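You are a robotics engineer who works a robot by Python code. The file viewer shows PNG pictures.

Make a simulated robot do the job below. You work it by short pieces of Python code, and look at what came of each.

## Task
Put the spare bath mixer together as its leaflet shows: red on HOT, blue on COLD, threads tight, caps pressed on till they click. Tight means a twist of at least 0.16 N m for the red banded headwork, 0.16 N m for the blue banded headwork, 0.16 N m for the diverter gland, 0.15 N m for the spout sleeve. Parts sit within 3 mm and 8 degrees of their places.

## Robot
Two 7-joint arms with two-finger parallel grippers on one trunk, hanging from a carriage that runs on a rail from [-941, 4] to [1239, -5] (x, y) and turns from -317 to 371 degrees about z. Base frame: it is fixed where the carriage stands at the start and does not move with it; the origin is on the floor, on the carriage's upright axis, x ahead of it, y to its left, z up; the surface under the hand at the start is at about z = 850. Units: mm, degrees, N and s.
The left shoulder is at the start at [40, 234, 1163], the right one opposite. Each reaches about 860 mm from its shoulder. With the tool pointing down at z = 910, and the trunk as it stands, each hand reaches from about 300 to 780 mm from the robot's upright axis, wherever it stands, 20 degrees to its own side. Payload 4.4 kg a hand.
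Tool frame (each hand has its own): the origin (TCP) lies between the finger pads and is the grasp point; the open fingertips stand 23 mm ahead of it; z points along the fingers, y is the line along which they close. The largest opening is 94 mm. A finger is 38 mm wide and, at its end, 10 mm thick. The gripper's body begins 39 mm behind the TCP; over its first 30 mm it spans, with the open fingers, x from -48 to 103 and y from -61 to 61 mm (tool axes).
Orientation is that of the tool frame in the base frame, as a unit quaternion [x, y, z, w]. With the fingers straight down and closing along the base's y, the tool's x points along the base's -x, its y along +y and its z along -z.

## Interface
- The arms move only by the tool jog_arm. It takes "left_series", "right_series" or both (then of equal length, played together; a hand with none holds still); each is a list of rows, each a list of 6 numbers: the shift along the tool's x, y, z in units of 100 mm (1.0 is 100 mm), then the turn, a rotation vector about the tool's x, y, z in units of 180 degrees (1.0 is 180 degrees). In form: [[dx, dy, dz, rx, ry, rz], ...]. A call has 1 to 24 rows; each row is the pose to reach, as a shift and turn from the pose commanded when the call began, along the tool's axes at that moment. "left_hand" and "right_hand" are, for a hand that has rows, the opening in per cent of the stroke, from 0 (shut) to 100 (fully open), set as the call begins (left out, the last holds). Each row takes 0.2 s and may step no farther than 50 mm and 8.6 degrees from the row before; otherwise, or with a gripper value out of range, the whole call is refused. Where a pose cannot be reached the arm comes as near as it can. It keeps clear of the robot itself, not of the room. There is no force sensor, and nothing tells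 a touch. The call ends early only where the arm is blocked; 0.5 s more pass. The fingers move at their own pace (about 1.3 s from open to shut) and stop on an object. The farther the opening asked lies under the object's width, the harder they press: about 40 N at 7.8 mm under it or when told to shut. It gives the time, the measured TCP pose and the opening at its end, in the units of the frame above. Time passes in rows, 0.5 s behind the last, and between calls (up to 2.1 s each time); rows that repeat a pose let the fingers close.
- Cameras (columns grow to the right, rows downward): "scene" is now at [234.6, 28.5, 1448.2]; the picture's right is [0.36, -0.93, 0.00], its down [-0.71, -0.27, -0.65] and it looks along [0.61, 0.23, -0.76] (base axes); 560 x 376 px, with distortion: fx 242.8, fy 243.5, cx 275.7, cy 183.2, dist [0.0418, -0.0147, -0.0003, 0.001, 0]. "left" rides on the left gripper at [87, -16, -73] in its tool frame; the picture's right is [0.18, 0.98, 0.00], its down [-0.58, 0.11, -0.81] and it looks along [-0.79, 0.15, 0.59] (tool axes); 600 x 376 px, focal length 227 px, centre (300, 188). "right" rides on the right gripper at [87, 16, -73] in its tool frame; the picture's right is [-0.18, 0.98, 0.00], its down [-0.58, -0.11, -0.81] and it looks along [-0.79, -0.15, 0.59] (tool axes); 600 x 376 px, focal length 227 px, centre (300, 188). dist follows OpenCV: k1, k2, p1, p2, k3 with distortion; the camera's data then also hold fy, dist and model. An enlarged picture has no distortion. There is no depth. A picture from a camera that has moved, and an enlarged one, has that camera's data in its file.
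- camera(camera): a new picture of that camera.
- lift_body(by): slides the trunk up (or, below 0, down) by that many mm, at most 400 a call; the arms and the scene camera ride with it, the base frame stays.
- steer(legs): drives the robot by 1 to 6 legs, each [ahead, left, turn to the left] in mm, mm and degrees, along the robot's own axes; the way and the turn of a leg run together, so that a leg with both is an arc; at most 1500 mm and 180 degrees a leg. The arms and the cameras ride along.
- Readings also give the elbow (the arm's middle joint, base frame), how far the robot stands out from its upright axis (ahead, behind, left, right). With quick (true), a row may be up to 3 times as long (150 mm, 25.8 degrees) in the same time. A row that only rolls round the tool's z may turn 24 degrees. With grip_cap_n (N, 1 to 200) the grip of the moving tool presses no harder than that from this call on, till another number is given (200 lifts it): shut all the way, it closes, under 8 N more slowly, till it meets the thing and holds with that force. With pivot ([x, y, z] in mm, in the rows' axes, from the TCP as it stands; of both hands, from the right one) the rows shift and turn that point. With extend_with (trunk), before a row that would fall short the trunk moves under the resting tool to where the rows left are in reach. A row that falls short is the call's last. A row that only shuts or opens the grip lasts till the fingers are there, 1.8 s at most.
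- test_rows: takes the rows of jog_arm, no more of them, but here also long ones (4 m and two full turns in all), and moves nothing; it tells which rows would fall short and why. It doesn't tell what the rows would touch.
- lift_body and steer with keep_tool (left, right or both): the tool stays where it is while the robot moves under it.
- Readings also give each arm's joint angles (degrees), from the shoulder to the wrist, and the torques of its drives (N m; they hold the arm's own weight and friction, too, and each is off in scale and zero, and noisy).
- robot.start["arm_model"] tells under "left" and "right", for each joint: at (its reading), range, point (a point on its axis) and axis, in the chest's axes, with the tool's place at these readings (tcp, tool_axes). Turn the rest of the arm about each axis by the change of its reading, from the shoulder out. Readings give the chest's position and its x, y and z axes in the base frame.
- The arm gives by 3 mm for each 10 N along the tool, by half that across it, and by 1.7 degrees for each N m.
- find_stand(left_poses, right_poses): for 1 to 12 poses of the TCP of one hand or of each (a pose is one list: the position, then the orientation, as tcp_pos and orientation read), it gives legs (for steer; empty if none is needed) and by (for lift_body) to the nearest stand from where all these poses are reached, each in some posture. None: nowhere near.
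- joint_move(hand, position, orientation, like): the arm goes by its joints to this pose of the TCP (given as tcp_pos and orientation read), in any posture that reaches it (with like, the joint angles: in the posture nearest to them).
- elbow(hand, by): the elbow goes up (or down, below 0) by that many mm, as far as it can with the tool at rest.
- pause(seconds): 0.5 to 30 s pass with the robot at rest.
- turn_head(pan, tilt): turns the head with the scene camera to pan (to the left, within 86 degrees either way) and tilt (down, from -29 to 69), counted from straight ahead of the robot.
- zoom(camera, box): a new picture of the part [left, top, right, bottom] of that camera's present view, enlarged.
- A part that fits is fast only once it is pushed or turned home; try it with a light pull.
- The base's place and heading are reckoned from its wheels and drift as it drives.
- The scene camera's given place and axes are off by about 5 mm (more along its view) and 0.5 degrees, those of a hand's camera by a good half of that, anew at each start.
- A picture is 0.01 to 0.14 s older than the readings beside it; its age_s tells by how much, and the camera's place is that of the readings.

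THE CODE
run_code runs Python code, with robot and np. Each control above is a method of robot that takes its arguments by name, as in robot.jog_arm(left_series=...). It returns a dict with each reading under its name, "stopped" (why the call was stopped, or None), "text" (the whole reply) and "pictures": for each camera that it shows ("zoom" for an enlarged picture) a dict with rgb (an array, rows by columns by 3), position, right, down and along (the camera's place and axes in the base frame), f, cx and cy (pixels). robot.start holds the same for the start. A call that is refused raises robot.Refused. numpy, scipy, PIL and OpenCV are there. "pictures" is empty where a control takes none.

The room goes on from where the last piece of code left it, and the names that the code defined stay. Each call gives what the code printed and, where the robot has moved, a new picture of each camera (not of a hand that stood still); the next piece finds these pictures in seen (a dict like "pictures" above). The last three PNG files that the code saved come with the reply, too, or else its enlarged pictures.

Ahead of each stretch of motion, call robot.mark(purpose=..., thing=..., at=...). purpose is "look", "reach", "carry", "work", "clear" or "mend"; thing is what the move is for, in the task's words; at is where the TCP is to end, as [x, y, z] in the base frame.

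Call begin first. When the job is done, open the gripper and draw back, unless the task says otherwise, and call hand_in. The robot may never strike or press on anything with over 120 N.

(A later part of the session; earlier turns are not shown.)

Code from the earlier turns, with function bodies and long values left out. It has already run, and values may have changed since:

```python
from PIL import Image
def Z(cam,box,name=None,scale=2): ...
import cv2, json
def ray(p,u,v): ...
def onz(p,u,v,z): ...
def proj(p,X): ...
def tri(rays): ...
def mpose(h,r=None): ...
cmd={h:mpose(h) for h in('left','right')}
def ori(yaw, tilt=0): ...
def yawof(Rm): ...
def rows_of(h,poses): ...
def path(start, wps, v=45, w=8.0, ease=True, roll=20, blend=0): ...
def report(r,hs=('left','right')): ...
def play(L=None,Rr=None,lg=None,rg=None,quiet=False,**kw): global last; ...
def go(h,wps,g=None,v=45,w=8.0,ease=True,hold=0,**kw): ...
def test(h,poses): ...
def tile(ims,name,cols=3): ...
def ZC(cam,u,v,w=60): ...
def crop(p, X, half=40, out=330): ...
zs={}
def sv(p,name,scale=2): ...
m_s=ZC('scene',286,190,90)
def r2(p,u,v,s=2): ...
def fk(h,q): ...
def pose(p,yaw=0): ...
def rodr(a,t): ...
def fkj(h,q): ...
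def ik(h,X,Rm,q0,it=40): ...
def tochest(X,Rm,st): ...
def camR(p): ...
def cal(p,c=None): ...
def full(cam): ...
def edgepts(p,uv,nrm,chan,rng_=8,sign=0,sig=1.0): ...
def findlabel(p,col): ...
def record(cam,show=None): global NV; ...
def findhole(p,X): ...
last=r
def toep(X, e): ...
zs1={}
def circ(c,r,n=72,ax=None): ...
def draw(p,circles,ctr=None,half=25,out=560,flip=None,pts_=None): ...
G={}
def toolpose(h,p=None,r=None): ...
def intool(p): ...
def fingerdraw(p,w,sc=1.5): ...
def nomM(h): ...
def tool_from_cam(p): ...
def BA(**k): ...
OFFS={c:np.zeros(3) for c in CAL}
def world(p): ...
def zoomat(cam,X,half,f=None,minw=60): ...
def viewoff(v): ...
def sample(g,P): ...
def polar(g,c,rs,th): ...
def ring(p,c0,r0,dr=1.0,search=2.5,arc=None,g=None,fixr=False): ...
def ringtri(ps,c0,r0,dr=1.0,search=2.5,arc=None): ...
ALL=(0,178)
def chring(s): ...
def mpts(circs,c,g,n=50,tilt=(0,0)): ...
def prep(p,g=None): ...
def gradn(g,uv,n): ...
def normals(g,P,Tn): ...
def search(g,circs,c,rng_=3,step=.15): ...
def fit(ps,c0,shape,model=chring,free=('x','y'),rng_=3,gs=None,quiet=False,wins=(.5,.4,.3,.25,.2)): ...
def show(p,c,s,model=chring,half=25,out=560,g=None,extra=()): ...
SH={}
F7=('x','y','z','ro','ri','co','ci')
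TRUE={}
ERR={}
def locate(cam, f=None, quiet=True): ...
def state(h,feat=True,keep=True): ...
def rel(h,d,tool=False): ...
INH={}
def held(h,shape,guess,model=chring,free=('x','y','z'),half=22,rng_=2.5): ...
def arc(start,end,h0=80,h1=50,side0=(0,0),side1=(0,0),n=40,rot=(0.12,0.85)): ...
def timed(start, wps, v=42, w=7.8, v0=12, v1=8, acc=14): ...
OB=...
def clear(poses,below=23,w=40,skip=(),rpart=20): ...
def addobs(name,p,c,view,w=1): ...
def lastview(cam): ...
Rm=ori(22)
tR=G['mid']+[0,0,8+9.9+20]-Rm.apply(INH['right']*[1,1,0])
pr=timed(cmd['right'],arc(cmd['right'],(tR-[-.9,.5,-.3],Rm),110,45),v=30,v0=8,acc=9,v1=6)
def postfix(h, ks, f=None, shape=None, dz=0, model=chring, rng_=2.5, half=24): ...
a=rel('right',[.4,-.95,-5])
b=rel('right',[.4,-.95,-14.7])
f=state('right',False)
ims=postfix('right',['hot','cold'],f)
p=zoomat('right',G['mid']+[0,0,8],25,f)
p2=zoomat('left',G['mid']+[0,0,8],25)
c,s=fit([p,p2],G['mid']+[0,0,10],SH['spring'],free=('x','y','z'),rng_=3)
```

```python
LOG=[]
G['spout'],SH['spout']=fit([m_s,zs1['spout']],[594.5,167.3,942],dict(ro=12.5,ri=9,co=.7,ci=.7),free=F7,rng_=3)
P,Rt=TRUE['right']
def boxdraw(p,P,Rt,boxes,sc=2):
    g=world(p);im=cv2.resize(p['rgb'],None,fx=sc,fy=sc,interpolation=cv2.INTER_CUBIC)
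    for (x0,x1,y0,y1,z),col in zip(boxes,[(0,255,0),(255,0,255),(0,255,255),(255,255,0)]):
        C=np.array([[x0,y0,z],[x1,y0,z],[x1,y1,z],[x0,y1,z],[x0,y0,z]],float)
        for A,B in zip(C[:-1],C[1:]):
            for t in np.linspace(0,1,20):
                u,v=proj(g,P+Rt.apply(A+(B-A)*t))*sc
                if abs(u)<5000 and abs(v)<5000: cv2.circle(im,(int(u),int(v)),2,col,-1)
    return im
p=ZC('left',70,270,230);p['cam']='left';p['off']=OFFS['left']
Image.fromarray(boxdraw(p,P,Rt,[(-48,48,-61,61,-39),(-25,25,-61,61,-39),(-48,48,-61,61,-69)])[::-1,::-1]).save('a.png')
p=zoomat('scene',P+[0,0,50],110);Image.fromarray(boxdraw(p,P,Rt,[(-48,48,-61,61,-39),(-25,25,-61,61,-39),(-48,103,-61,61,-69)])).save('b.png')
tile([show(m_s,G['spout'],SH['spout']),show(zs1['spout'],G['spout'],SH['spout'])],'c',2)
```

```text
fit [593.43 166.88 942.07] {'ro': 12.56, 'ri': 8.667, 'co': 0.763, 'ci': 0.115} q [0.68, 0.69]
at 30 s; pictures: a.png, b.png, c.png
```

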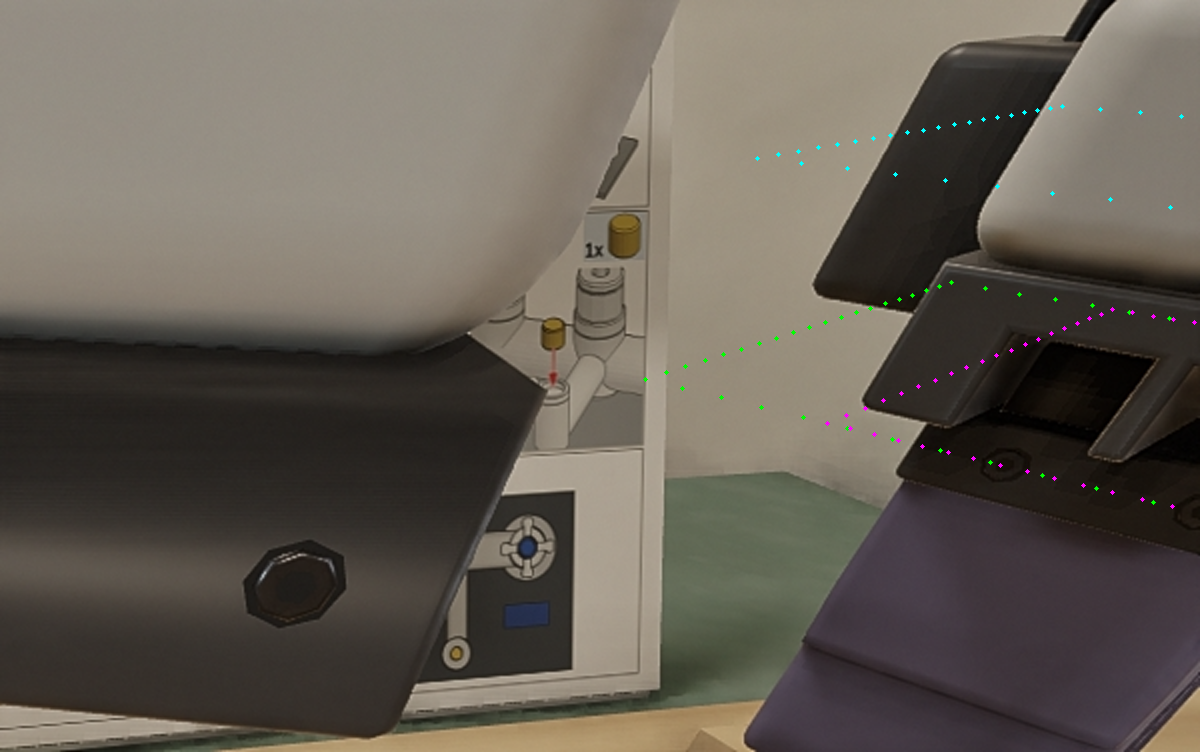

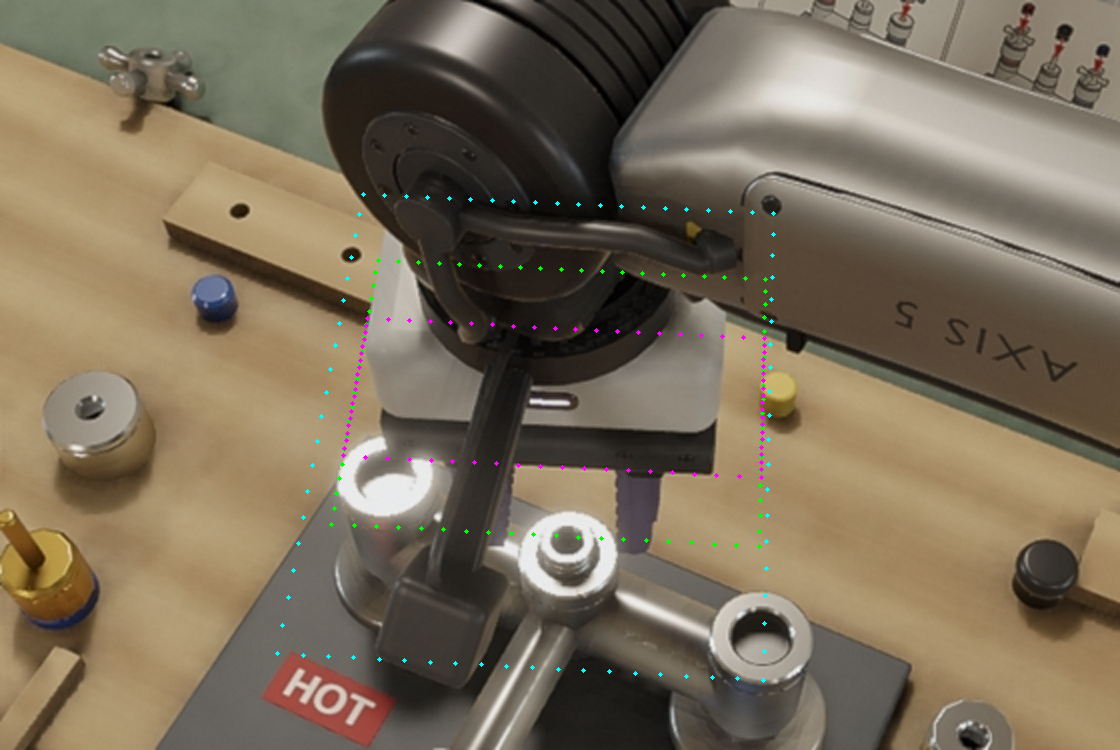

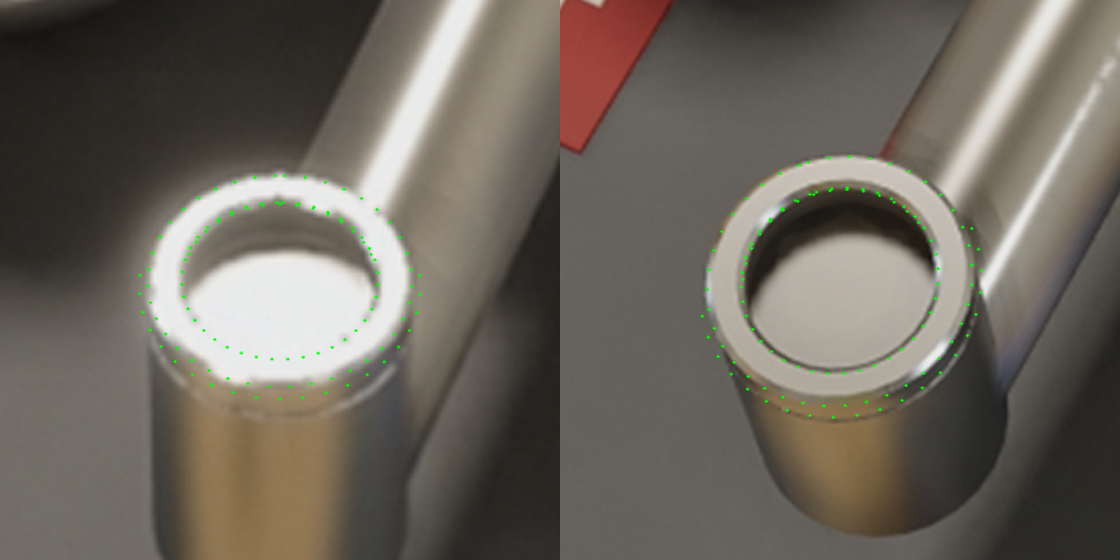

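```python
def logerr(h): LOG.append(dict(h=h,q=list(last[h+'_joint angles']),err=ERR[h].copy(),rot=np.degrees((TRUE[h][1]*cmd[h][1].inv()).as_rotvec()),cmd=cmd[h],dq=DQ.get(h)))
DQ={}
def clear(poses,below=23,w=40,skip=(),rpart=12):
    worst=(1e9,)
    for i,(p,Rm) in enumerate(poses):
        for k,(x,y,r_,z) in OB.items():
            if k in skip: continue
            t=Rm.inv().apply(np.array([x,y,z])-p)
            for nm,(x0,x1,y1,z1) in dict(fing=(-19,19,w/2+14,23),part=(-rpart,rpart,rpart,below),rail=(-30,30,max(52,w/2+16),-39),mod=(-48,30,45,-52),cam=(60,105,38,-50)).items():
                dh=np.hypot(max(x0-t[0],t[0]-x1,0),max(abs(t[1])-y1,0))-r_;c=max(dh,t[2]-z1)
                if c<worst[0]: worst=(round(float(c),1),k,nm,i)
    print('clearance',worst,'of',len(poses));return worst[0]
OB['spout']=[593.5,167,13,942];OB['mid'][3]=952
G['seat1'],_=fit([zs['seat1'],zs1['seat1']],G['seat1'],SH['seat'],free=('x','y','z'),rng_=1.5)
gR=np.r_[G['seat1'][:2],878.7+23-10]
pr=timed(cmd['right'],arc(cmd['right'],(gR-[-2,.8,-.3],ori(10)),10,150,side0=(-60,0)),v=38)
Rm=ori(-30);tL=G['hot']+[0,0,8+16.1+18]-Rm.apply(INH['left']*[1,1,0])
pl=[cmd['left']]*3+timed(cmd['left'],arc(cmd['left'],(tL-[.8,-1.6,-.5],Rm),5,40),v=30,v0=8,acc=9,v1=6)
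clear(pr,23,36,['seat1']);clear(pl,34,20)
robot.mark(purpose='carry',thing='valve seat (HOT); right hand reaches for the other seat',at=list(map(float,tL)))
r=play(L=pl,Rr=pr)
f=state('left');ims=postfix('left',['hot','cold'],f);logerr('left');ims.append(cv2.resize(held('left',SH['seat'],INH['left']),(450,450)))
print('part top - bore',TRUE['left'][0]+TRUE['left'][1].apply(INH['left'])-G['hot'])
f=state('right');p=zoomat('right',G['seat1'],25,f);c,s=fit([p],G['seat1'],SH['seat'],free=('x','y','z'),rng_=2);print('in tool',TRUE['right'][1].inv().apply(c-TRUE['right'][0]))
ims.append(show(p,c,s,out=450));tile(ims,'a',4)
```

```text
fit [532.05 177.25 878.97] {} q [0.82, 0.94]
clearance (2.0, 'spout', 'mod', 8) of 9
clearance (8.5, 'hot', 'part', 12) of 13
left t 33.2 pos [688.3 241.5 986. ] yaw -29.9 dev [-0.75 -1.79  1.54] [-0.11  0.03  0.09] grip 18.5 q [107.1, 51.3, -113.9, 117.9, 94.8, -75.9, 33.4] tq [15.09, -3.22, 8.42, -0.45, -0.03, 0.0, 0.05]
right t 33.2 pos [535.8 178.4 894.5] yaw 10.2 dev [1.75 1.95 2.5 ] [ 0.03 -0.34  0.21] grip 35.8 q [87.0, -12.3, -104.7, 100.2, -95.9, 76.8, -76.1] tq [15.77, -0.8, 6.32, -0.35, 0.35, -0.18, 0.14]
left true [688.66 241.25 986.3 ] true-cmd [-0.39 -2.04  1.83] rot [-0.06  0.16  0.08] | cam [-0.67 -1.28  1.53] tcp [-0.75 -1.79  1.54] feat 6
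  fit [690.06 241.82 941.86] {} q [0.48]
  fit [689.06  91.83 942.09] {} q [0.95]
left by posts [688.45 241.14 985.99] true-cmd [-0.6  -2.16  1.53]
  fit [688.26 241.99 969.5 ] {} q [0.87]
left held at [ 0.06 -0.04 16.49]
part top - bore [-1.12 -0.68 27.63]
right true [534.9  178.62 895.2 ] true-cmd [0.86 2.16 3.2 ] rot [ 0.08 -0.51  0.19] | cam [-0.04  2.38  3.89] tcp [1.75 1.95 2.5 ] feat 0
  fit [531.99 177.32 878.95] {} q [0.94]
in tool [ 3.24 -0.76 16.22]
at 33 s; pictures: scene, right, left, a.png
```

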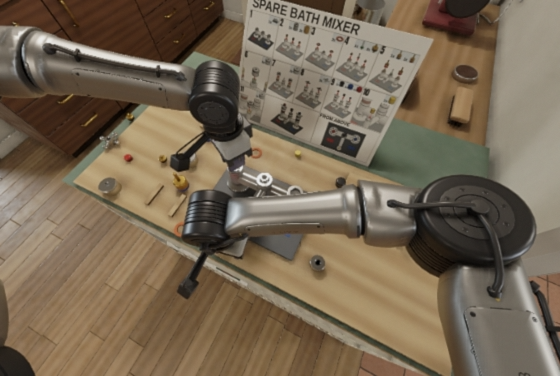

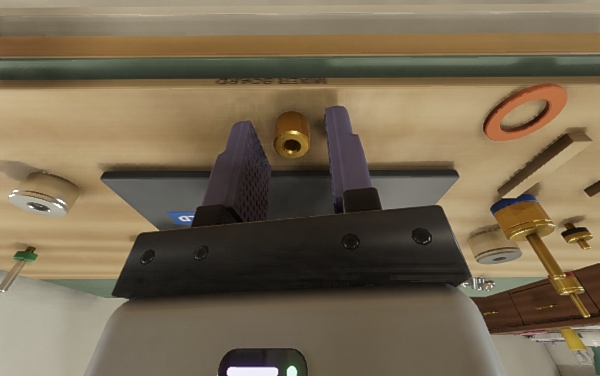

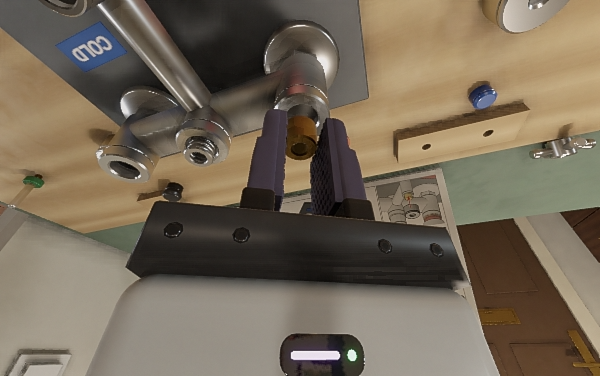

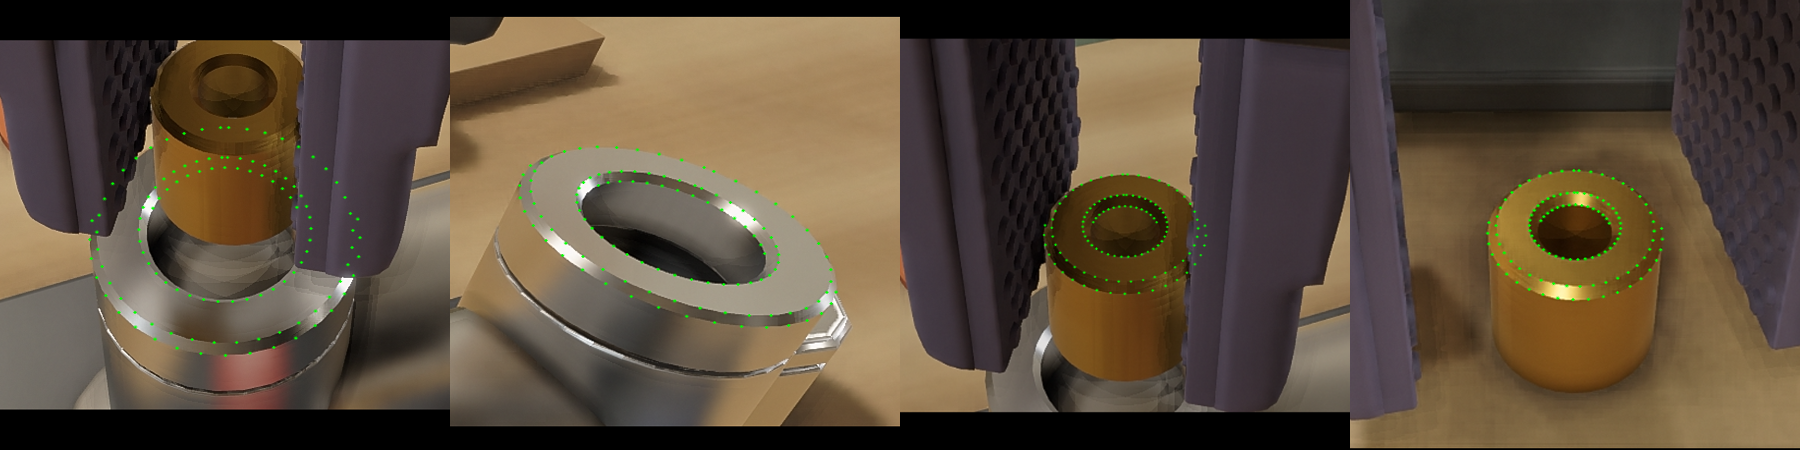

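```python
robot.mark(purpose='mend',thing='valve seat: ease the right hand off the spout; left sets its seat in HOT',at=list(map(float,cmd['right'][0]+[-9,-1.5,0])))
pr=[rel('right',[-1,0,5]),rel('right',[-5,-.8,5]),rel('right',[-9,-1.5,4]),rel('right',[-9,-1.5,1.5]),rel('right',[-9,-1.5,0])]
pl=timed(cmd['left'],[rel('left',[.8,.5,-6]),rel('left',[.8,.5,-19.8])],v=6,v0=4,v1=2,acc=2)
r=play(L=pl,Rr=pr)
f=state('left');ims=postfix('left',['hot','cold'],f);logerr('left');ims.append(cv2.resize(held('left',SH['seat'],INH['left']),(450,450)))
print('part top - bore',TRUE['left'][0]+TRUE['left'][1].apply(INH['left'])-G['hot'])
f=state('right');p=zoomat('right',G['seat1'],25,f);c,s=fit([p],G['seat1'],SH['seat'],free=('x','y','z'),rng_=2);print('in tool',TRUE['right'][1].inv().apply(c-TRUE['right'][0]))
ims.append(show(p,c,s,out=450));tile(ims,'a',4)
```

```text
left t 34.6 pos [689.9 242.  966.2] yaw -29.9 dev [ 0.05 -1.79  1.54] [-0.11  0.03  0.09] grip 18.5 q [104.9, 51.2, -114.5, 117.4, 92.6, -74.3, 33.5] tq [13.5, -3.68, 8.03, -0.71, -0.02, 0.04, -0.05]
right t 34.6 pos [524.4 175.8 891.8] yaw 10.0 dev [-0.65  0.85 -0.2 ] [-0.01  0.11 -0.02] grip 35.8 q [86.6, -12.4, -105.0, 101.5, -96.1, 76.6, -74.7] tq [17.51, -0.75, 8.49, -0.17, -0.01, -0.08, 0.14]
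left true [689.55 242.12 966.28] true-cmd [-0.29 -1.68  1.62] rot [-0.14 -0.04  0.22] | cam [-0.54 -1.2   0.27] tcp [ 0.05 -1.79  1.54] feat 6
  fit [689.59 241.56 941.86] {} q [0.35]
  fit [688.89  92.04 942.09] {} q [0.95]
left by posts [689.36 242.37 966.39] true-cmd [-0.49 -1.42  1.73]
  fit [688.77 242.73 948.96] {} q [0.85]
left held at [ 0.56 -0.12 15.97]
part top - bore [-0.64  0.71  8.55]
right true [524.08 176.15 891.73] true-cmd [-0.97  1.2  -0.27] rot [0.02 0.16 0.15] | cam [-1.29  1.55 -0.35] tcp [-0.65  0.85 -0.2 ] feat 0
  fit [531.38 177.89 878.48] {} q [0.92]
in tool [-7.53  0.41 13.22]
at 35 s; pictures: scene, right, left, a.png
```

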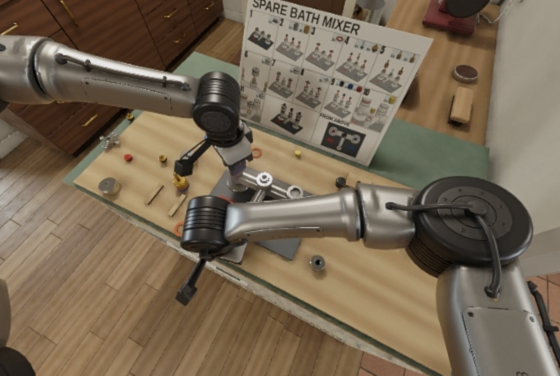

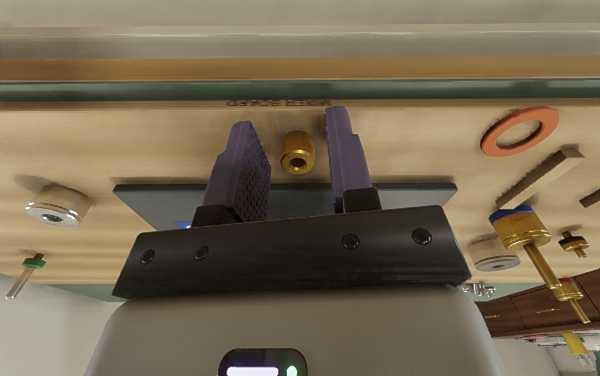

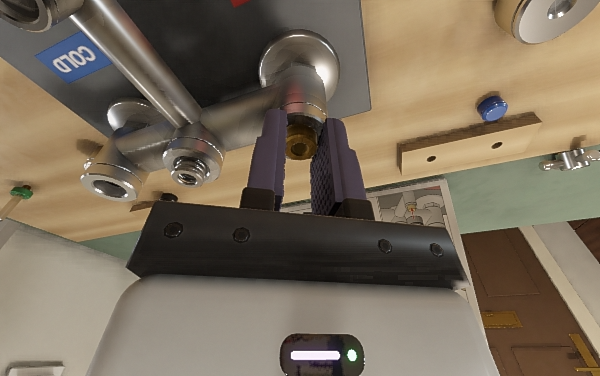

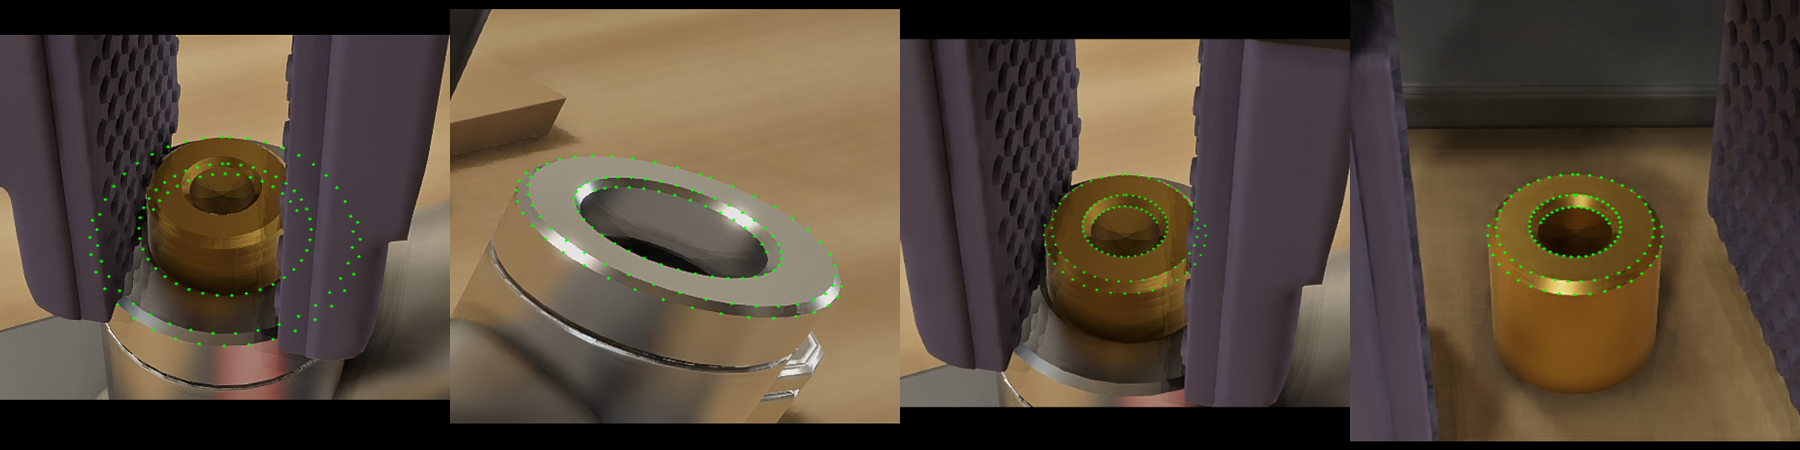

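```python
def clear(poses,below=23,w=40,skip=(),rpart=12,need=5):
    worst=(1e9,)
    poses=[q for a,b in zip(poses[:-1],poses[1:]) for q in(a,((a[0]+b[0])/2,a[1]))]+[poses[-1]]
    for i,(p,Rm) in enumerate(poses):
        for k,(x,y,r_,z) in OB.items():
            if k in skip: continue
            t=Rm.inv().apply(np.array([x,y,z])-p)
            for nm,(x0,x1,y1,z1) in dict(fing=(-19,19,w/2+14,23),part=(-rpart,rpart,rpart,below),rail=(-30,30,max(52,w/2+16),-39),mod=(-50,30,45,-44),cam=(58,107,40,-46)).items():
                dh=np.hypot(max(x0-t[0],t[0]-x1,0),max(abs(t[1])-y1,0))-r_;c=max(dh,t[2]-z1)
                if c<worst[0]: worst=(round(float(c),1),k,nm,i/2)
    print('clearance',worst,'of',(len(poses)+1)//2);assert worst[0]>=need,'too close';return worst[0]
robot.mark(purpose='reach',thing='valve seat (right grips; left lets go)',at=list(map(float,cmd['right'][0])))
r=play(L=[cmd['left']]*3+timed(cmd['left'],[rel('left',[0,0,30])],v=14,v0=8,v1=10),Rr=[cmd['right']]*6,lg=50,rg=0,grip_cap_n=20)
ims=[held('right',SH['seat'],[-7.5,0,13.2])]
f=state('left');postfix('left',['hot','cold'],f);logerr('left')
p=zoomat('left',G['hot']+[0,0,8],25,f);p2=zoomat('scene',G['hot']+[0,0,8],25)
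c,s=fit([p],G['hot']+[0,0,8],SH['seat'],free=('x','y','z'),rng_=2);print(c-G['hot']);ims.append(show(p,c,s,extra=[(G['hot'],17)]))
pw=zoomat('left',G['washer2'],25,f)
def washer(s): return [(s['ro']-s['co'],0,ALL),(s['ri']+s['co'],0,ALL),(s['ro'],-s['h'],(0,70)),(s['ri'],-s['h'],(180,60))]
G['washer2'],SH['washer']=fit([zs['washer2'],zs1['washer2']],[791,247.5,864.7],dict(ro=17.6,ri=10.6,co=.3,h=4),washer,free=('x','y','z','ro','ri','h'),rng_=3)
G['washer1'],s=fit([zs['washer1'],zs1['washer1']],[526,303.5,864.7],SH['washer'],washer,free=('x','y','z'),rng_=3)
ims+=[show(zs1['washer2'],G['washer2'],s,washer),show(zs1['washer1'],G['washer1'],s,washer),show(zs['washer1'],G['washer1'],s,washer)]
if pw: ims.append(show(pw,G['washer2'],s,washer))
tile(ims,'a',3)
```

```text
left t 37.2 pos [688.9 243.  994.8] yaw -30.1 dev [-0.95 -0.79  0.14] [-0.14 -0.08 -0.13] grip 49.5 q [108.5, 51.5, -114.0, 117.9, 95.9, -76.4, 32.7] tq [14.78, -3.43, 8.38, -0.77, 0.1, -0.14, -0.03]
right t 37.2 pos [524.3 176.  891.8] yaw 10.0 dev [-0.75  1.05 -0.2 ] [-0.02  0.23 -0.02] grip 18.5 q [86.6, -12.4, -105.0, 101.5, -96.1, 76.6, -74.7] tq [17.67, -0.66, 8.42, -0.51, 0.05, -0.07, 0.1]
  fit [530.96 178.16 878.58] {} q [0.81]
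right held at [-7.51  0.11 13.03]
left true [688.43 242.33 995.08] true-cmd [-1.42 -1.46  0.41] rot [-0.06 -0.1  -0.24] | cam [-1.8  -1.46  0.31] tcp [-0.95 -0.79  0.14] feat 6
  fit [689.77 241.51 941.86] {} q [0.74]
  fit [688.71  91.79 942.09] {} q [0.95]
left by posts [688.41 242.55 994.95] true-cmd [-1.44 -1.24  0.29]
  fit [688.96 242.63 950.96] {} q [0.9]
[-0.49  0.84  9.1 ]
  fit [790.3  247.68 865.06] {'ro': 17.681, 'ri': 10.198, 'h': 4.931} q [0.93, 0.97]
  fit [525.64 302.96 864.24] {} q [0.78, 0.78]
at 37 s; pictures: scene, right, left, a.png
```

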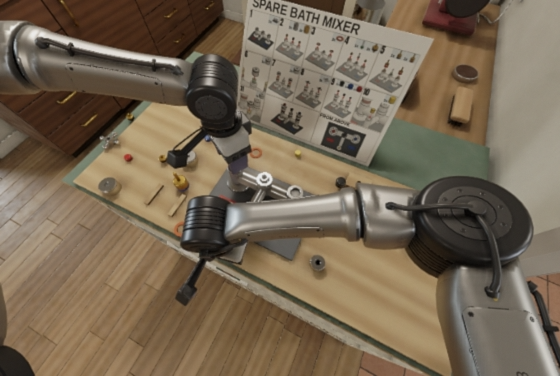

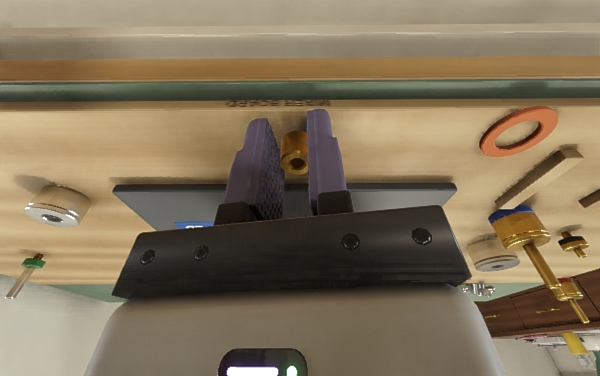

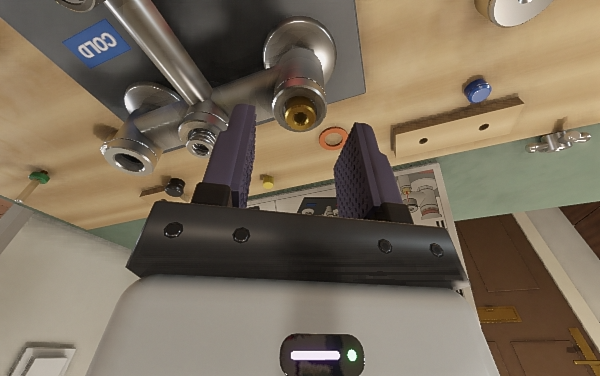

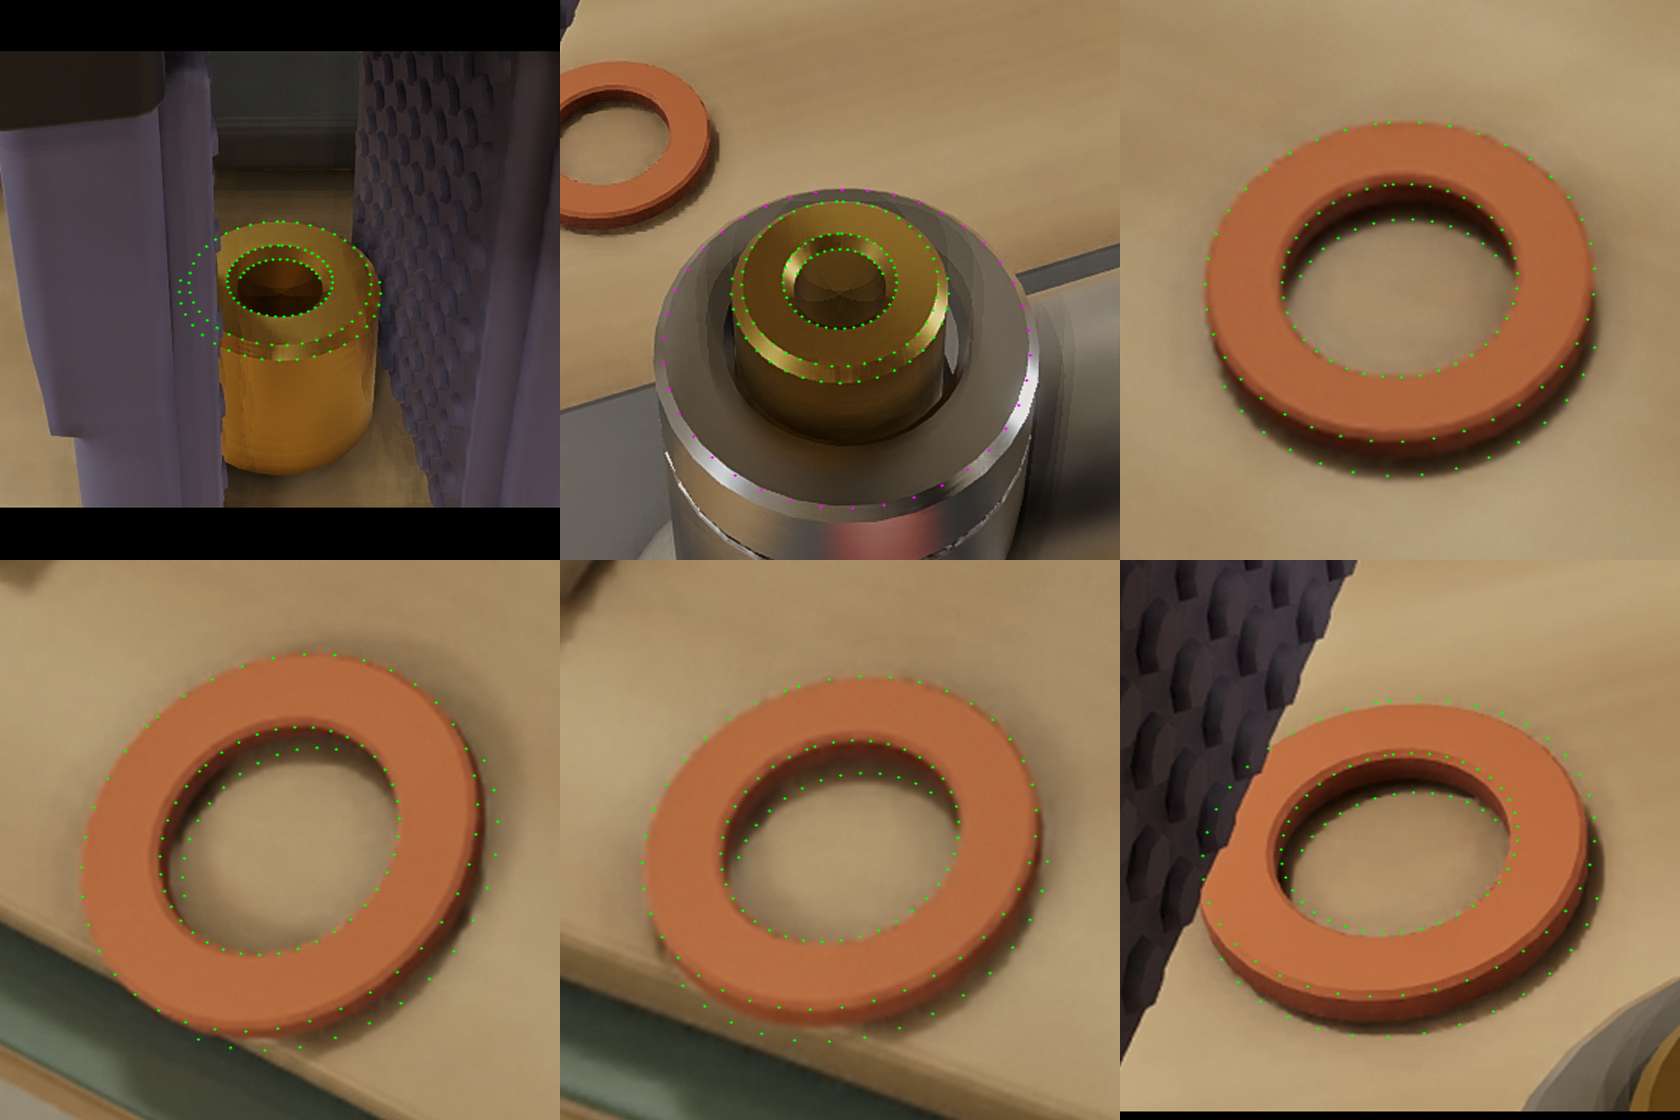

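```python
OB['hot'][3]=950;OB.pop('seat1')
Rm=ori(10);tR=G['cold']+[0,0,8+13.1+18]-Rm.apply(INH['right']*[1,1,0])
s1=rel('right',[-2,0,45])
pr=timed(cmd['right'],[s1]+arc(s1,(tR-[-1.0,.4,0],Rm),75,45),v=30,v0=8,acc=9,v1=6)
tL=np.r_[G['washer2'][:2],905]
pl=timed(cmd['left'],arc(cmd['left'],(tL-[-.5,-1.5,1],ori(-62)),5,110,side0=(50,0)),v=34,v0=10,acc=10,v1=8)
clear(pr,31,20,['spout'],20);clear(pr[4:],31,20,rpart=20);clear(pl,23,50)
robot.mark(purpose='carry',thing='valve seat (COLD); left hand reaches for a washer',at=list(map(float,tR)))
r=play(L=pl,Rr=pr)
f=state('right');ims=postfix('right',['cold'],f);logerr('right');ims.append(cv2.resize(held('right',SH['seat'],INH['right']),(450,450)))
print('part top - bore',TRUE['right'][0]+TRUE['right'][1].apply(INH['right'])-G['cold'])
f=state('left');pw2=zoomat('left',G['washer2'],26,f)
c,SH['washer']=fit([pw2,pw,zs1['washer2']],G['washer2'],dict(ro=17.5,ri=10.45,co=.7,ci=.7,h=3.5),free=F7,rng_=2);G['washer2']=c;print('in tool',TRUE['left'][1].inv().apply(c-TRUE['left'][0]))
ims.append(show(pw2,c,SH['washer'],out=450));tile(ims,'a',4)
```

```text
clearance (8.2, 'cold', 'part', 11.0) of 12
clearance (8.2, 'cold', 'part', 7.0) of 8
clearance (16.3, 'hot', 'fing', 4.0) of 10
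left t 40.0 pos [789.  248.7 905. ] yaw -62.0 dev [-1.8  -0.48  1.  ] [-0.2   0.12 -0.01] grip 49.5 q [95.9, 41.4, -114.3, 93.3, 93.6, -69.3, -12.2] tq [19.09, -1.61, 8.69, -0.45, -0.02, -0.02, -0.01]
right t 40.0 pos [683.5  92.2 981.1] yaw 10.0 dev [ 1.05  1.96 -0.09] [-0.02  0.23 -0.02] grip 18.5 q [93.6, 4.7, -97.0, 94.4, -86.7, 83.1, -100.3] tq [21.92, -0.09, 8.72, -1.15, -0.05, -0.03, 0.18]
right true [682.98  90.96 981.55] true-cmd [0.54 0.72 0.36] rot [-0.03  0.22  0.19] | cam [-0.67  0.76  0.28] tcp [ 1.05  1.96 -0.09] feat 3
  fit [689.22  91.66 942.09] {} q [0.35]
right by posts [682.75  91.34 981.35] true-cmd [0.31 1.1  0.16]
  fit [689.3   92.41 968.22] {} q [0.87]
right held at [-7.7   0.05 13.21]
part top - bore [ 1.45  0.7  26.02]
left true [789.48 248.   905.07] true-cmd [-1.32 -1.18  1.07] rot [-0.07  0.06 -0.01] | cam [-1.42 -1.38  0.82] tcp [-1.8  -0.48  1.  ] feat 1
  fit [790.84 248.32 864.78] {'ro': 17.404, 'ri': 10.386, 'co': 0.602, 'ci': 0.607} q [0.77, 0.79, 0.62]
in tool [-0.34  1.42 40.29]
at 40 s; pictures: scene, right, left, a.png
```

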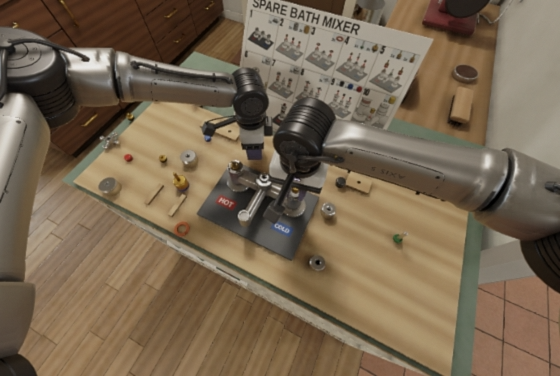

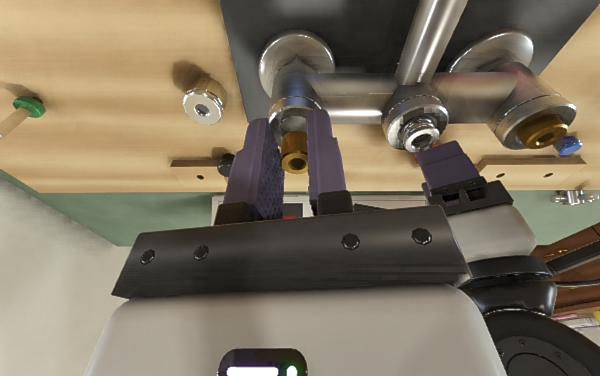

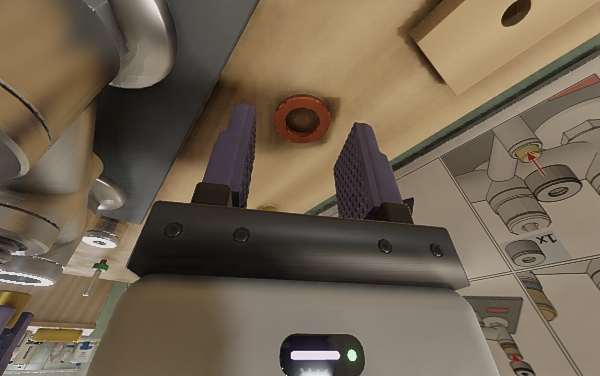

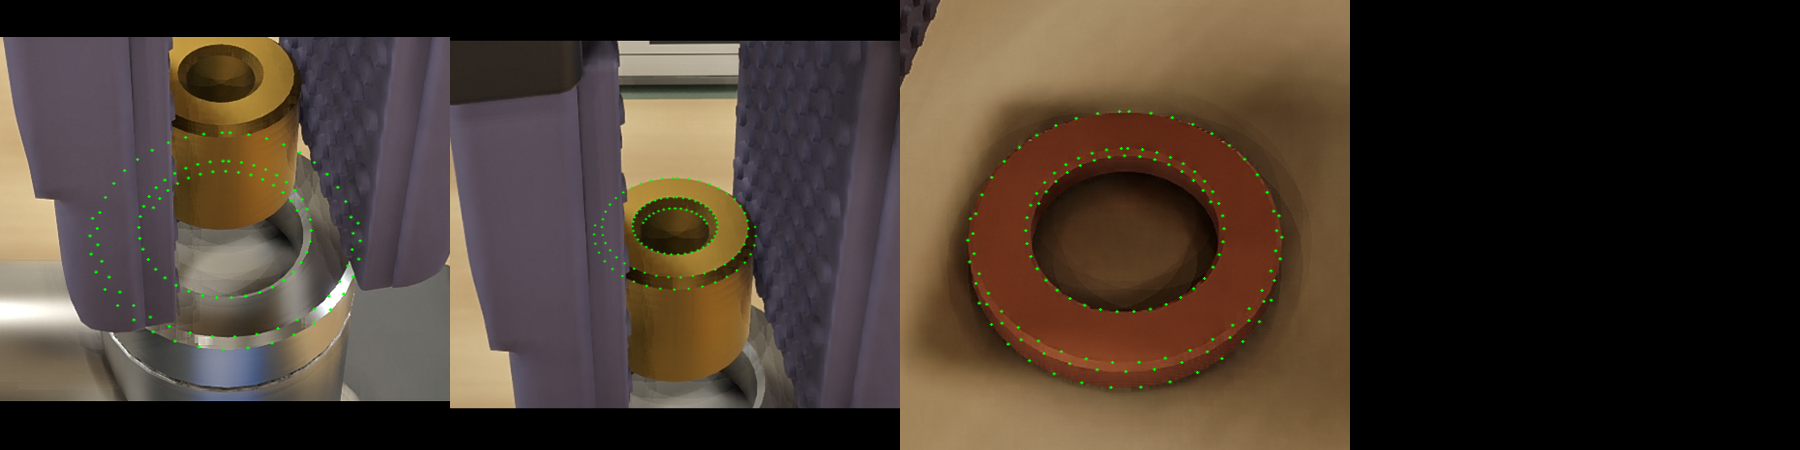

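```python
robot.mark(purpose='carry',thing='valve seat (COLD); left hand reaches for a washer',at=list(map(float,cmd['right'][0]+[-1,-.4,-15.8])))
pr=timed(cmd['right'],[rel('right',[-1.1,-.4,-5]),rel('right',[-1.1,-.4,-15.7])],v=5,v0=4,v1=2,acc=2)
pl=timed(cmd['left'],[rel('left',[-.3,1.0,20.8],True)],v=8,v0=6,v1=2,acc=3)
r=play(L=pl,Rr=pr)
f=state('right');ims=postfix('right',['cold'],f);logerr('right');ims.append(cv2.resize(held('right',SH['seat'],INH['right']),(450,450)))
print('part top - bore',TRUE['right'][0]+TRUE['right'][1].apply(INH['right'])-G['cold'])
f=state('left');p=zoomat('left',G['washer2'],30,f)
c,s=fit([p],G['washer2'],SH['washer'],free=('x','y','z'),rng_=2);print('in tool',TRUE['left'][1].inv().apply(c-TRUE['left'][0]))
ims.append(show(p,c,s,out=450,half=36))
p=zoomat('right',G['washer2']+[0,0,5],40);ims.append(draw(p,[(G['washer2'],17)],half=45,out=450));tile(ims,'a',4)
```

```text
left t 41.3 pos [793.1 250.3 883.4] yaw -62.0 dev [1.28 0.92 0.2 ] [-0.2   0.12 -0.01] grip 49.5 q [93.6, 40.7, -114.5, 91.9, 92.3, -67.7, -12.4] tq [18.64, -1.15, 8.48, -0.61, -0.02, -0.06, 0.0]
right t 41.3 pos [681.   90.9 966.4] yaw 10.0 dev [-0.35  1.06  0.91] [-0.02  0.23 -0.02] grip 18.5 q [92.3, 4.7, -98.0, 94.7, -88.2, 82.0, -100.0] tq [21.66, -0.31, 8.51, -1.34, 0.0, -0.04, 0.16]
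right true [680.91  89.92 965.67] true-cmd [-0.44  0.08  0.19] rot [0.02 0.17 0.22] | cam [-0.8   0.07  0.76] tcp [-0.35  1.06  0.91] feat 3
  fit [689.07  91.28 942.09] {} q [0.33]
right by posts [680.79  90.69 965.54] true-cmd [-0.56  0.84  0.05]
  fit [687.89  91.34 953.19] {} q [0.83]
right held at [-7.52  0.1  13.04]
part top - bore [-0.69  0.06 10.4 ]
left true [792.3  248.12 883.18] true-cmd [ 0.47 -1.26 -0.02] rot [-0.07  0.01 -0.04] | cam [-0.62 -0.51  0.47] tcp [1.28 0.92 0.2 ] feat 1
  fit [792.14 248.7  863.35] {} q [0.84]
in tool [ 0.6   0.15 19.83]
at 41 s; pictures: scene, right, left, a.png
```

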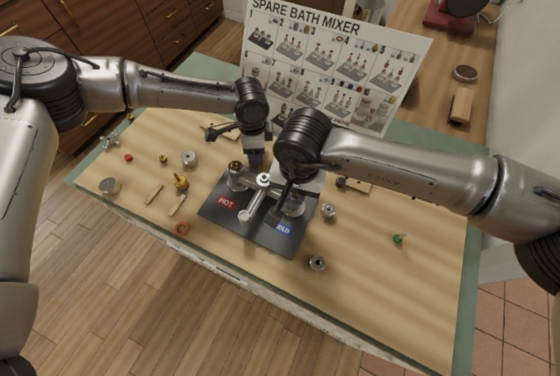

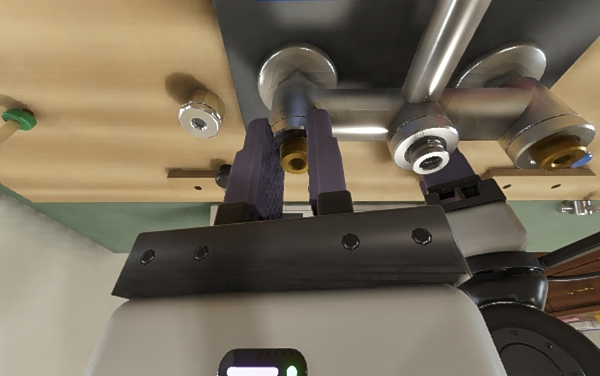

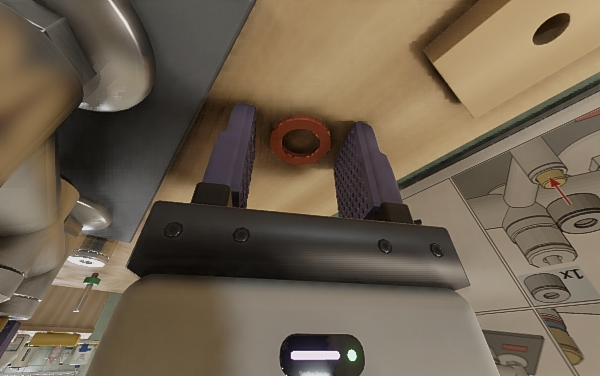

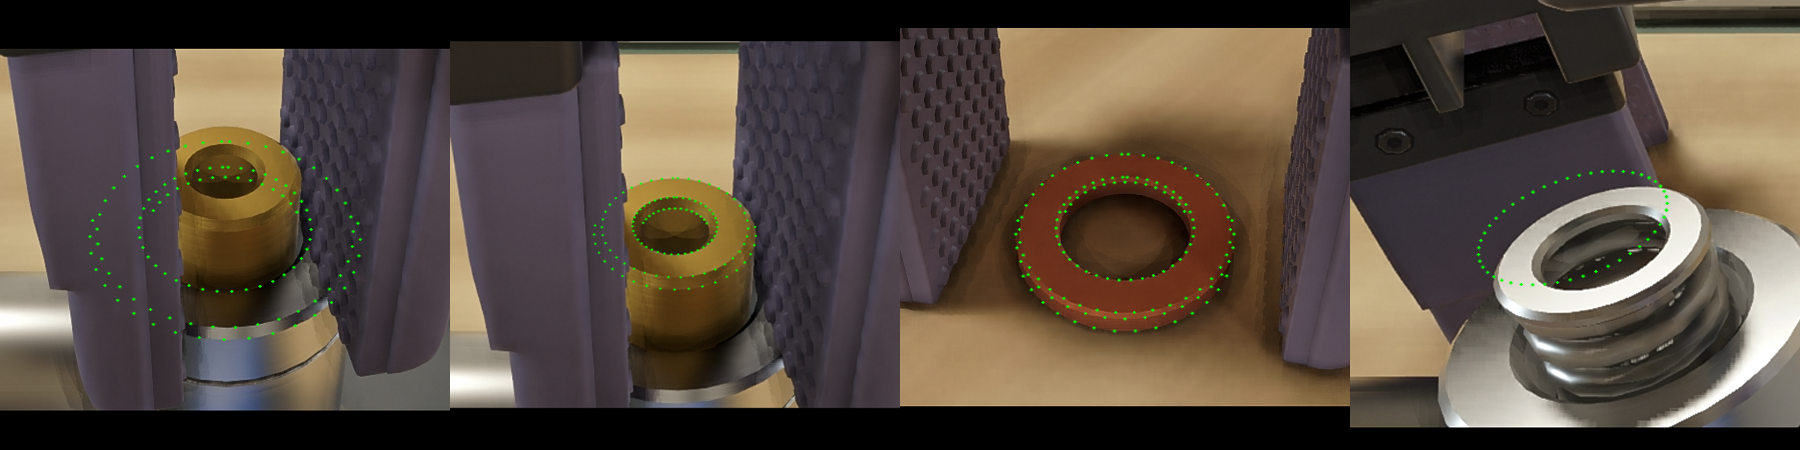

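```python
robot.mark(purpose='clear',thing='valve seat (COLD); left hand grips a washer',at=[640,-160,1010])
s1=rel('right',[0,0,18])
pr=[cmd['right']]*3+timed(cmd['right'],[s1]+arc(s1,([640,-160,1010],ori(10)),50,10),v=42,v0=8)
pl=[rel('left',[0,0,.7],True)]*6
r=play(L=pl,Rr=pr,lg=0,rg=40,grip_cap_n=20)
im=held('left',SH['washer'],[.6,0,19.2],half=26,rng_=1.5)
record('scene');ims=[im]
for k in('cold','hot'):
    p=zoomat('scene',G[k]+[0,0,8],25,None,50);c,s=fit([p],G[k]+[0,0,8],SH['seat'],rng_=1.5);print(k,c-G[k]);ims.append(show(p,c,s,extra=[(G[k],17)]))
tile(ims,'a',3)
```

```text
left t 45.3 pos [791.9 248.  883.3] yaw -62.0 dev [ 0.08 -1.38  0.8 ] [-0.2   0.12 -0.01] grip 33.9 q [93.6, 40.7, -114.5, 91.9, 92.2, -67.7, -12.3] tq [18.45, -1.62, 8.51, -0.75, -0.03, -0.08, 0.04]
right t 45.3 pos [ 638.7 -157.9 1009.4] yaw 10.0 dev [-1.3  2.1 -0.6] [ 0.1   0.12 -0.02] grip 40.5 q [96.9, 44.9, -96.2, 126.7, -86.7, 86.0, -108.2] tq [17.77, -1.43, 7.42, -1.42, 0.02, 0.08, 0.14]
  fit [790.11 248.83 863.88] {} q [0.81]
left held at [ 0.47 -0.11 18.88]
scene 30 [('cold', array([-0.1,  0. , -0. ])), ('hot', array([-0.2, -0.1,  0. ])), ('h0', array([-0.2,  0.1,  0. ])), ('h2', array([-0.1, -0. ,  0. ]))]
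  fit [688.27  92.16 950.09] {} q [0.98]
cold [-0.54  0.11  8.  ]
  fit [689.36 242.46 949.86] {} q [0.95]
hot [-0.1   0.67  8.  ]
at 45 s; pictures: scene, right, left, a.png
```

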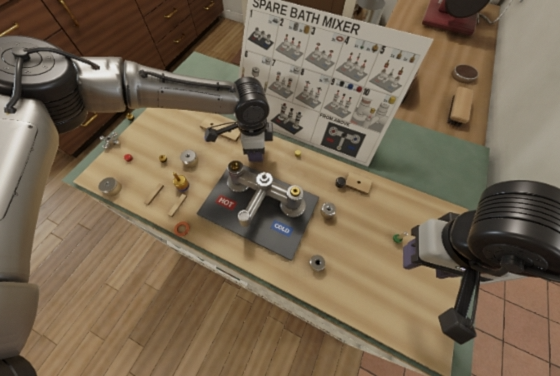

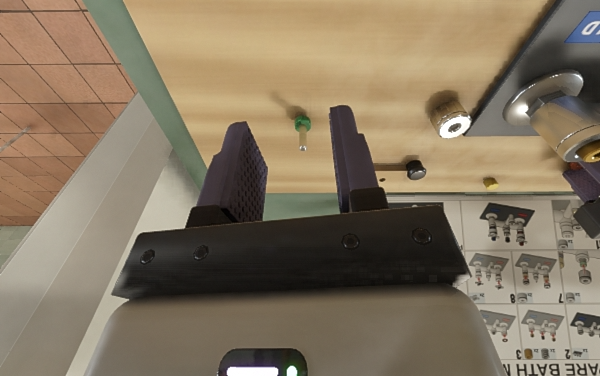

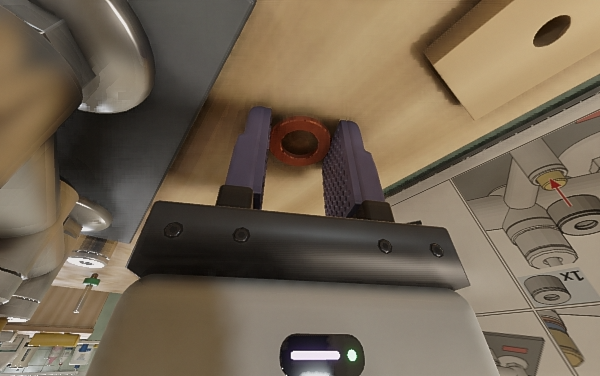

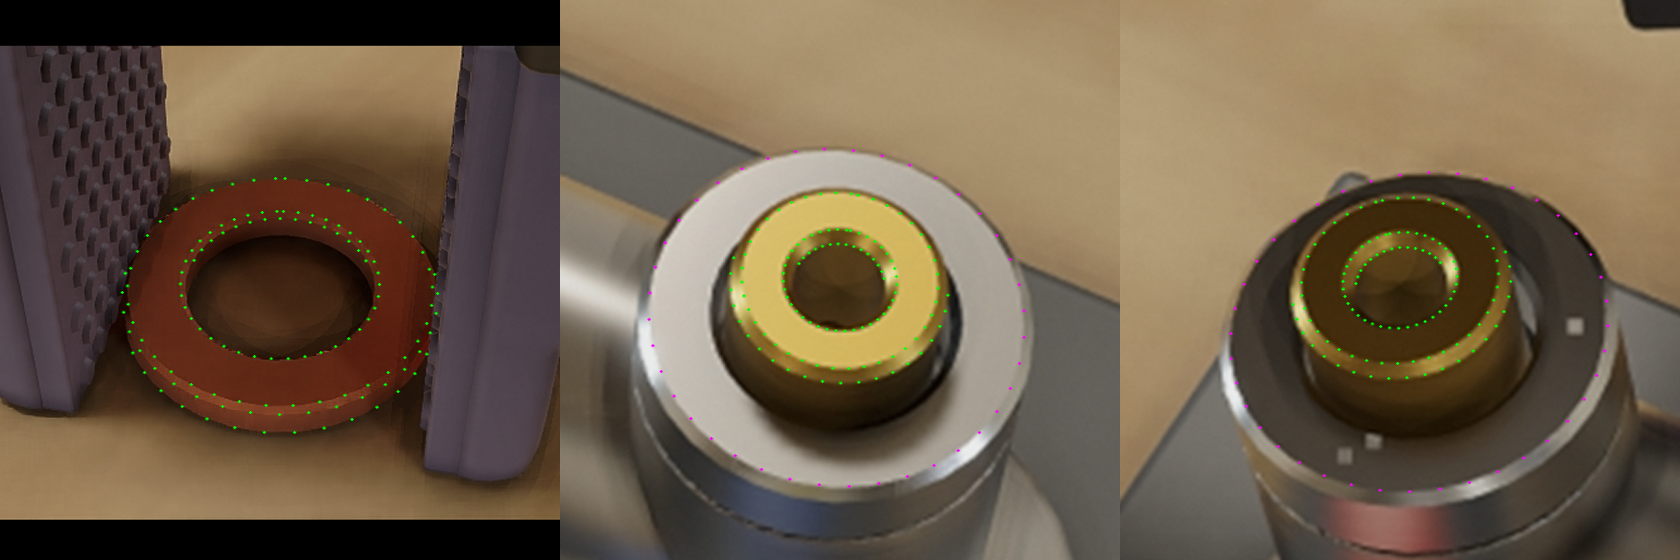

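```python
OB['cold'][3]=950;SEAT={'cold':G['cold']+[-.54,.11,8],'hot':G['hot']+[-.1,.67,8]}
Rm=ori(-50);tL=SEAT['hot']+[0,0,6+22.7]-Rm.apply(INH['left']*[1,1,0])
s1=rel('left',[0,0,30])
pl=timed(cmd['left'],[s1]+arc(s1,(tL-[-.6,-1.5,1.2],Rm),100,45),v=26,v0=5,acc=7,v1=6)
clear(pl,23,36,rpart=18)
robot.mark(purpose='carry',thing='washer (HOT)',at=list(map(float,tL)))
r=play(L=pl)
f=state('left');ims=postfix('left',['hot'],f);logerr('left');ims.append(cv2.resize(held('left',SH['washer'],INH['left'],half=26,rng_=1.5),(450,450)))
def seatfix(h,ks,f):
    ims=[];A=np.eye(3)/0.35**2;b=A@OFFS[h]
    for k in ks:
        X=SEAT[k];p=zoomat(h,X,20,f)
        if p is None: continue
        c,s=fit([p],X,SH['spring' if k=='mid' else 'seat'],rng_=2);ims.append(show(p,c,s,half=25,out=450))
        o=world(p)['position'];d=(c-o)/np.linalg.norm(c-o);M=(np.eye(3)-np.outer(d,d))/0.15**2;A+=M;b+=M@(X-o+p['off'])
    OFFS[h]=np.linalg.solve(A,b);P,Rt=tool_from_cam(f);TRUE[h]=(P+OFFS[h],Rt);ERR[h]=TRUE[h][0]-cmd[h][0]
    print(h,'by seats',TRUE[h][0],'true-cmd',ERR[h]);return ims
SEAT['mid']=G['mid']+[-.15,-.21,9.94]
ims+=seatfix('left',['mid'],f)
print('part top - seat',TRUE['left'][0]+TRUE['left'][1].apply(INH['left'])-SEAT['hot'])
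tile(ims,'a',4)
```

```text
clearance (4.4, 'hot', 'part', 10.0) of 11
Traceback (most recent call last):
  File "code44", line 6, in <module>
    clear(pl,23,36,rpart=18)
    ~~~~~^^^^^^^^^^^^^^^^^^^
  File "code40", line 12, in clear
    print('clearance',worst,'of',(len(poses)+1)//2);assert worst[0]>=need,'too close';return worst[0]
                                                           ^^^^^^^^^^^^^^
AssertionError: too close
at 45 s; pictures: none, as the robot has not moved
```

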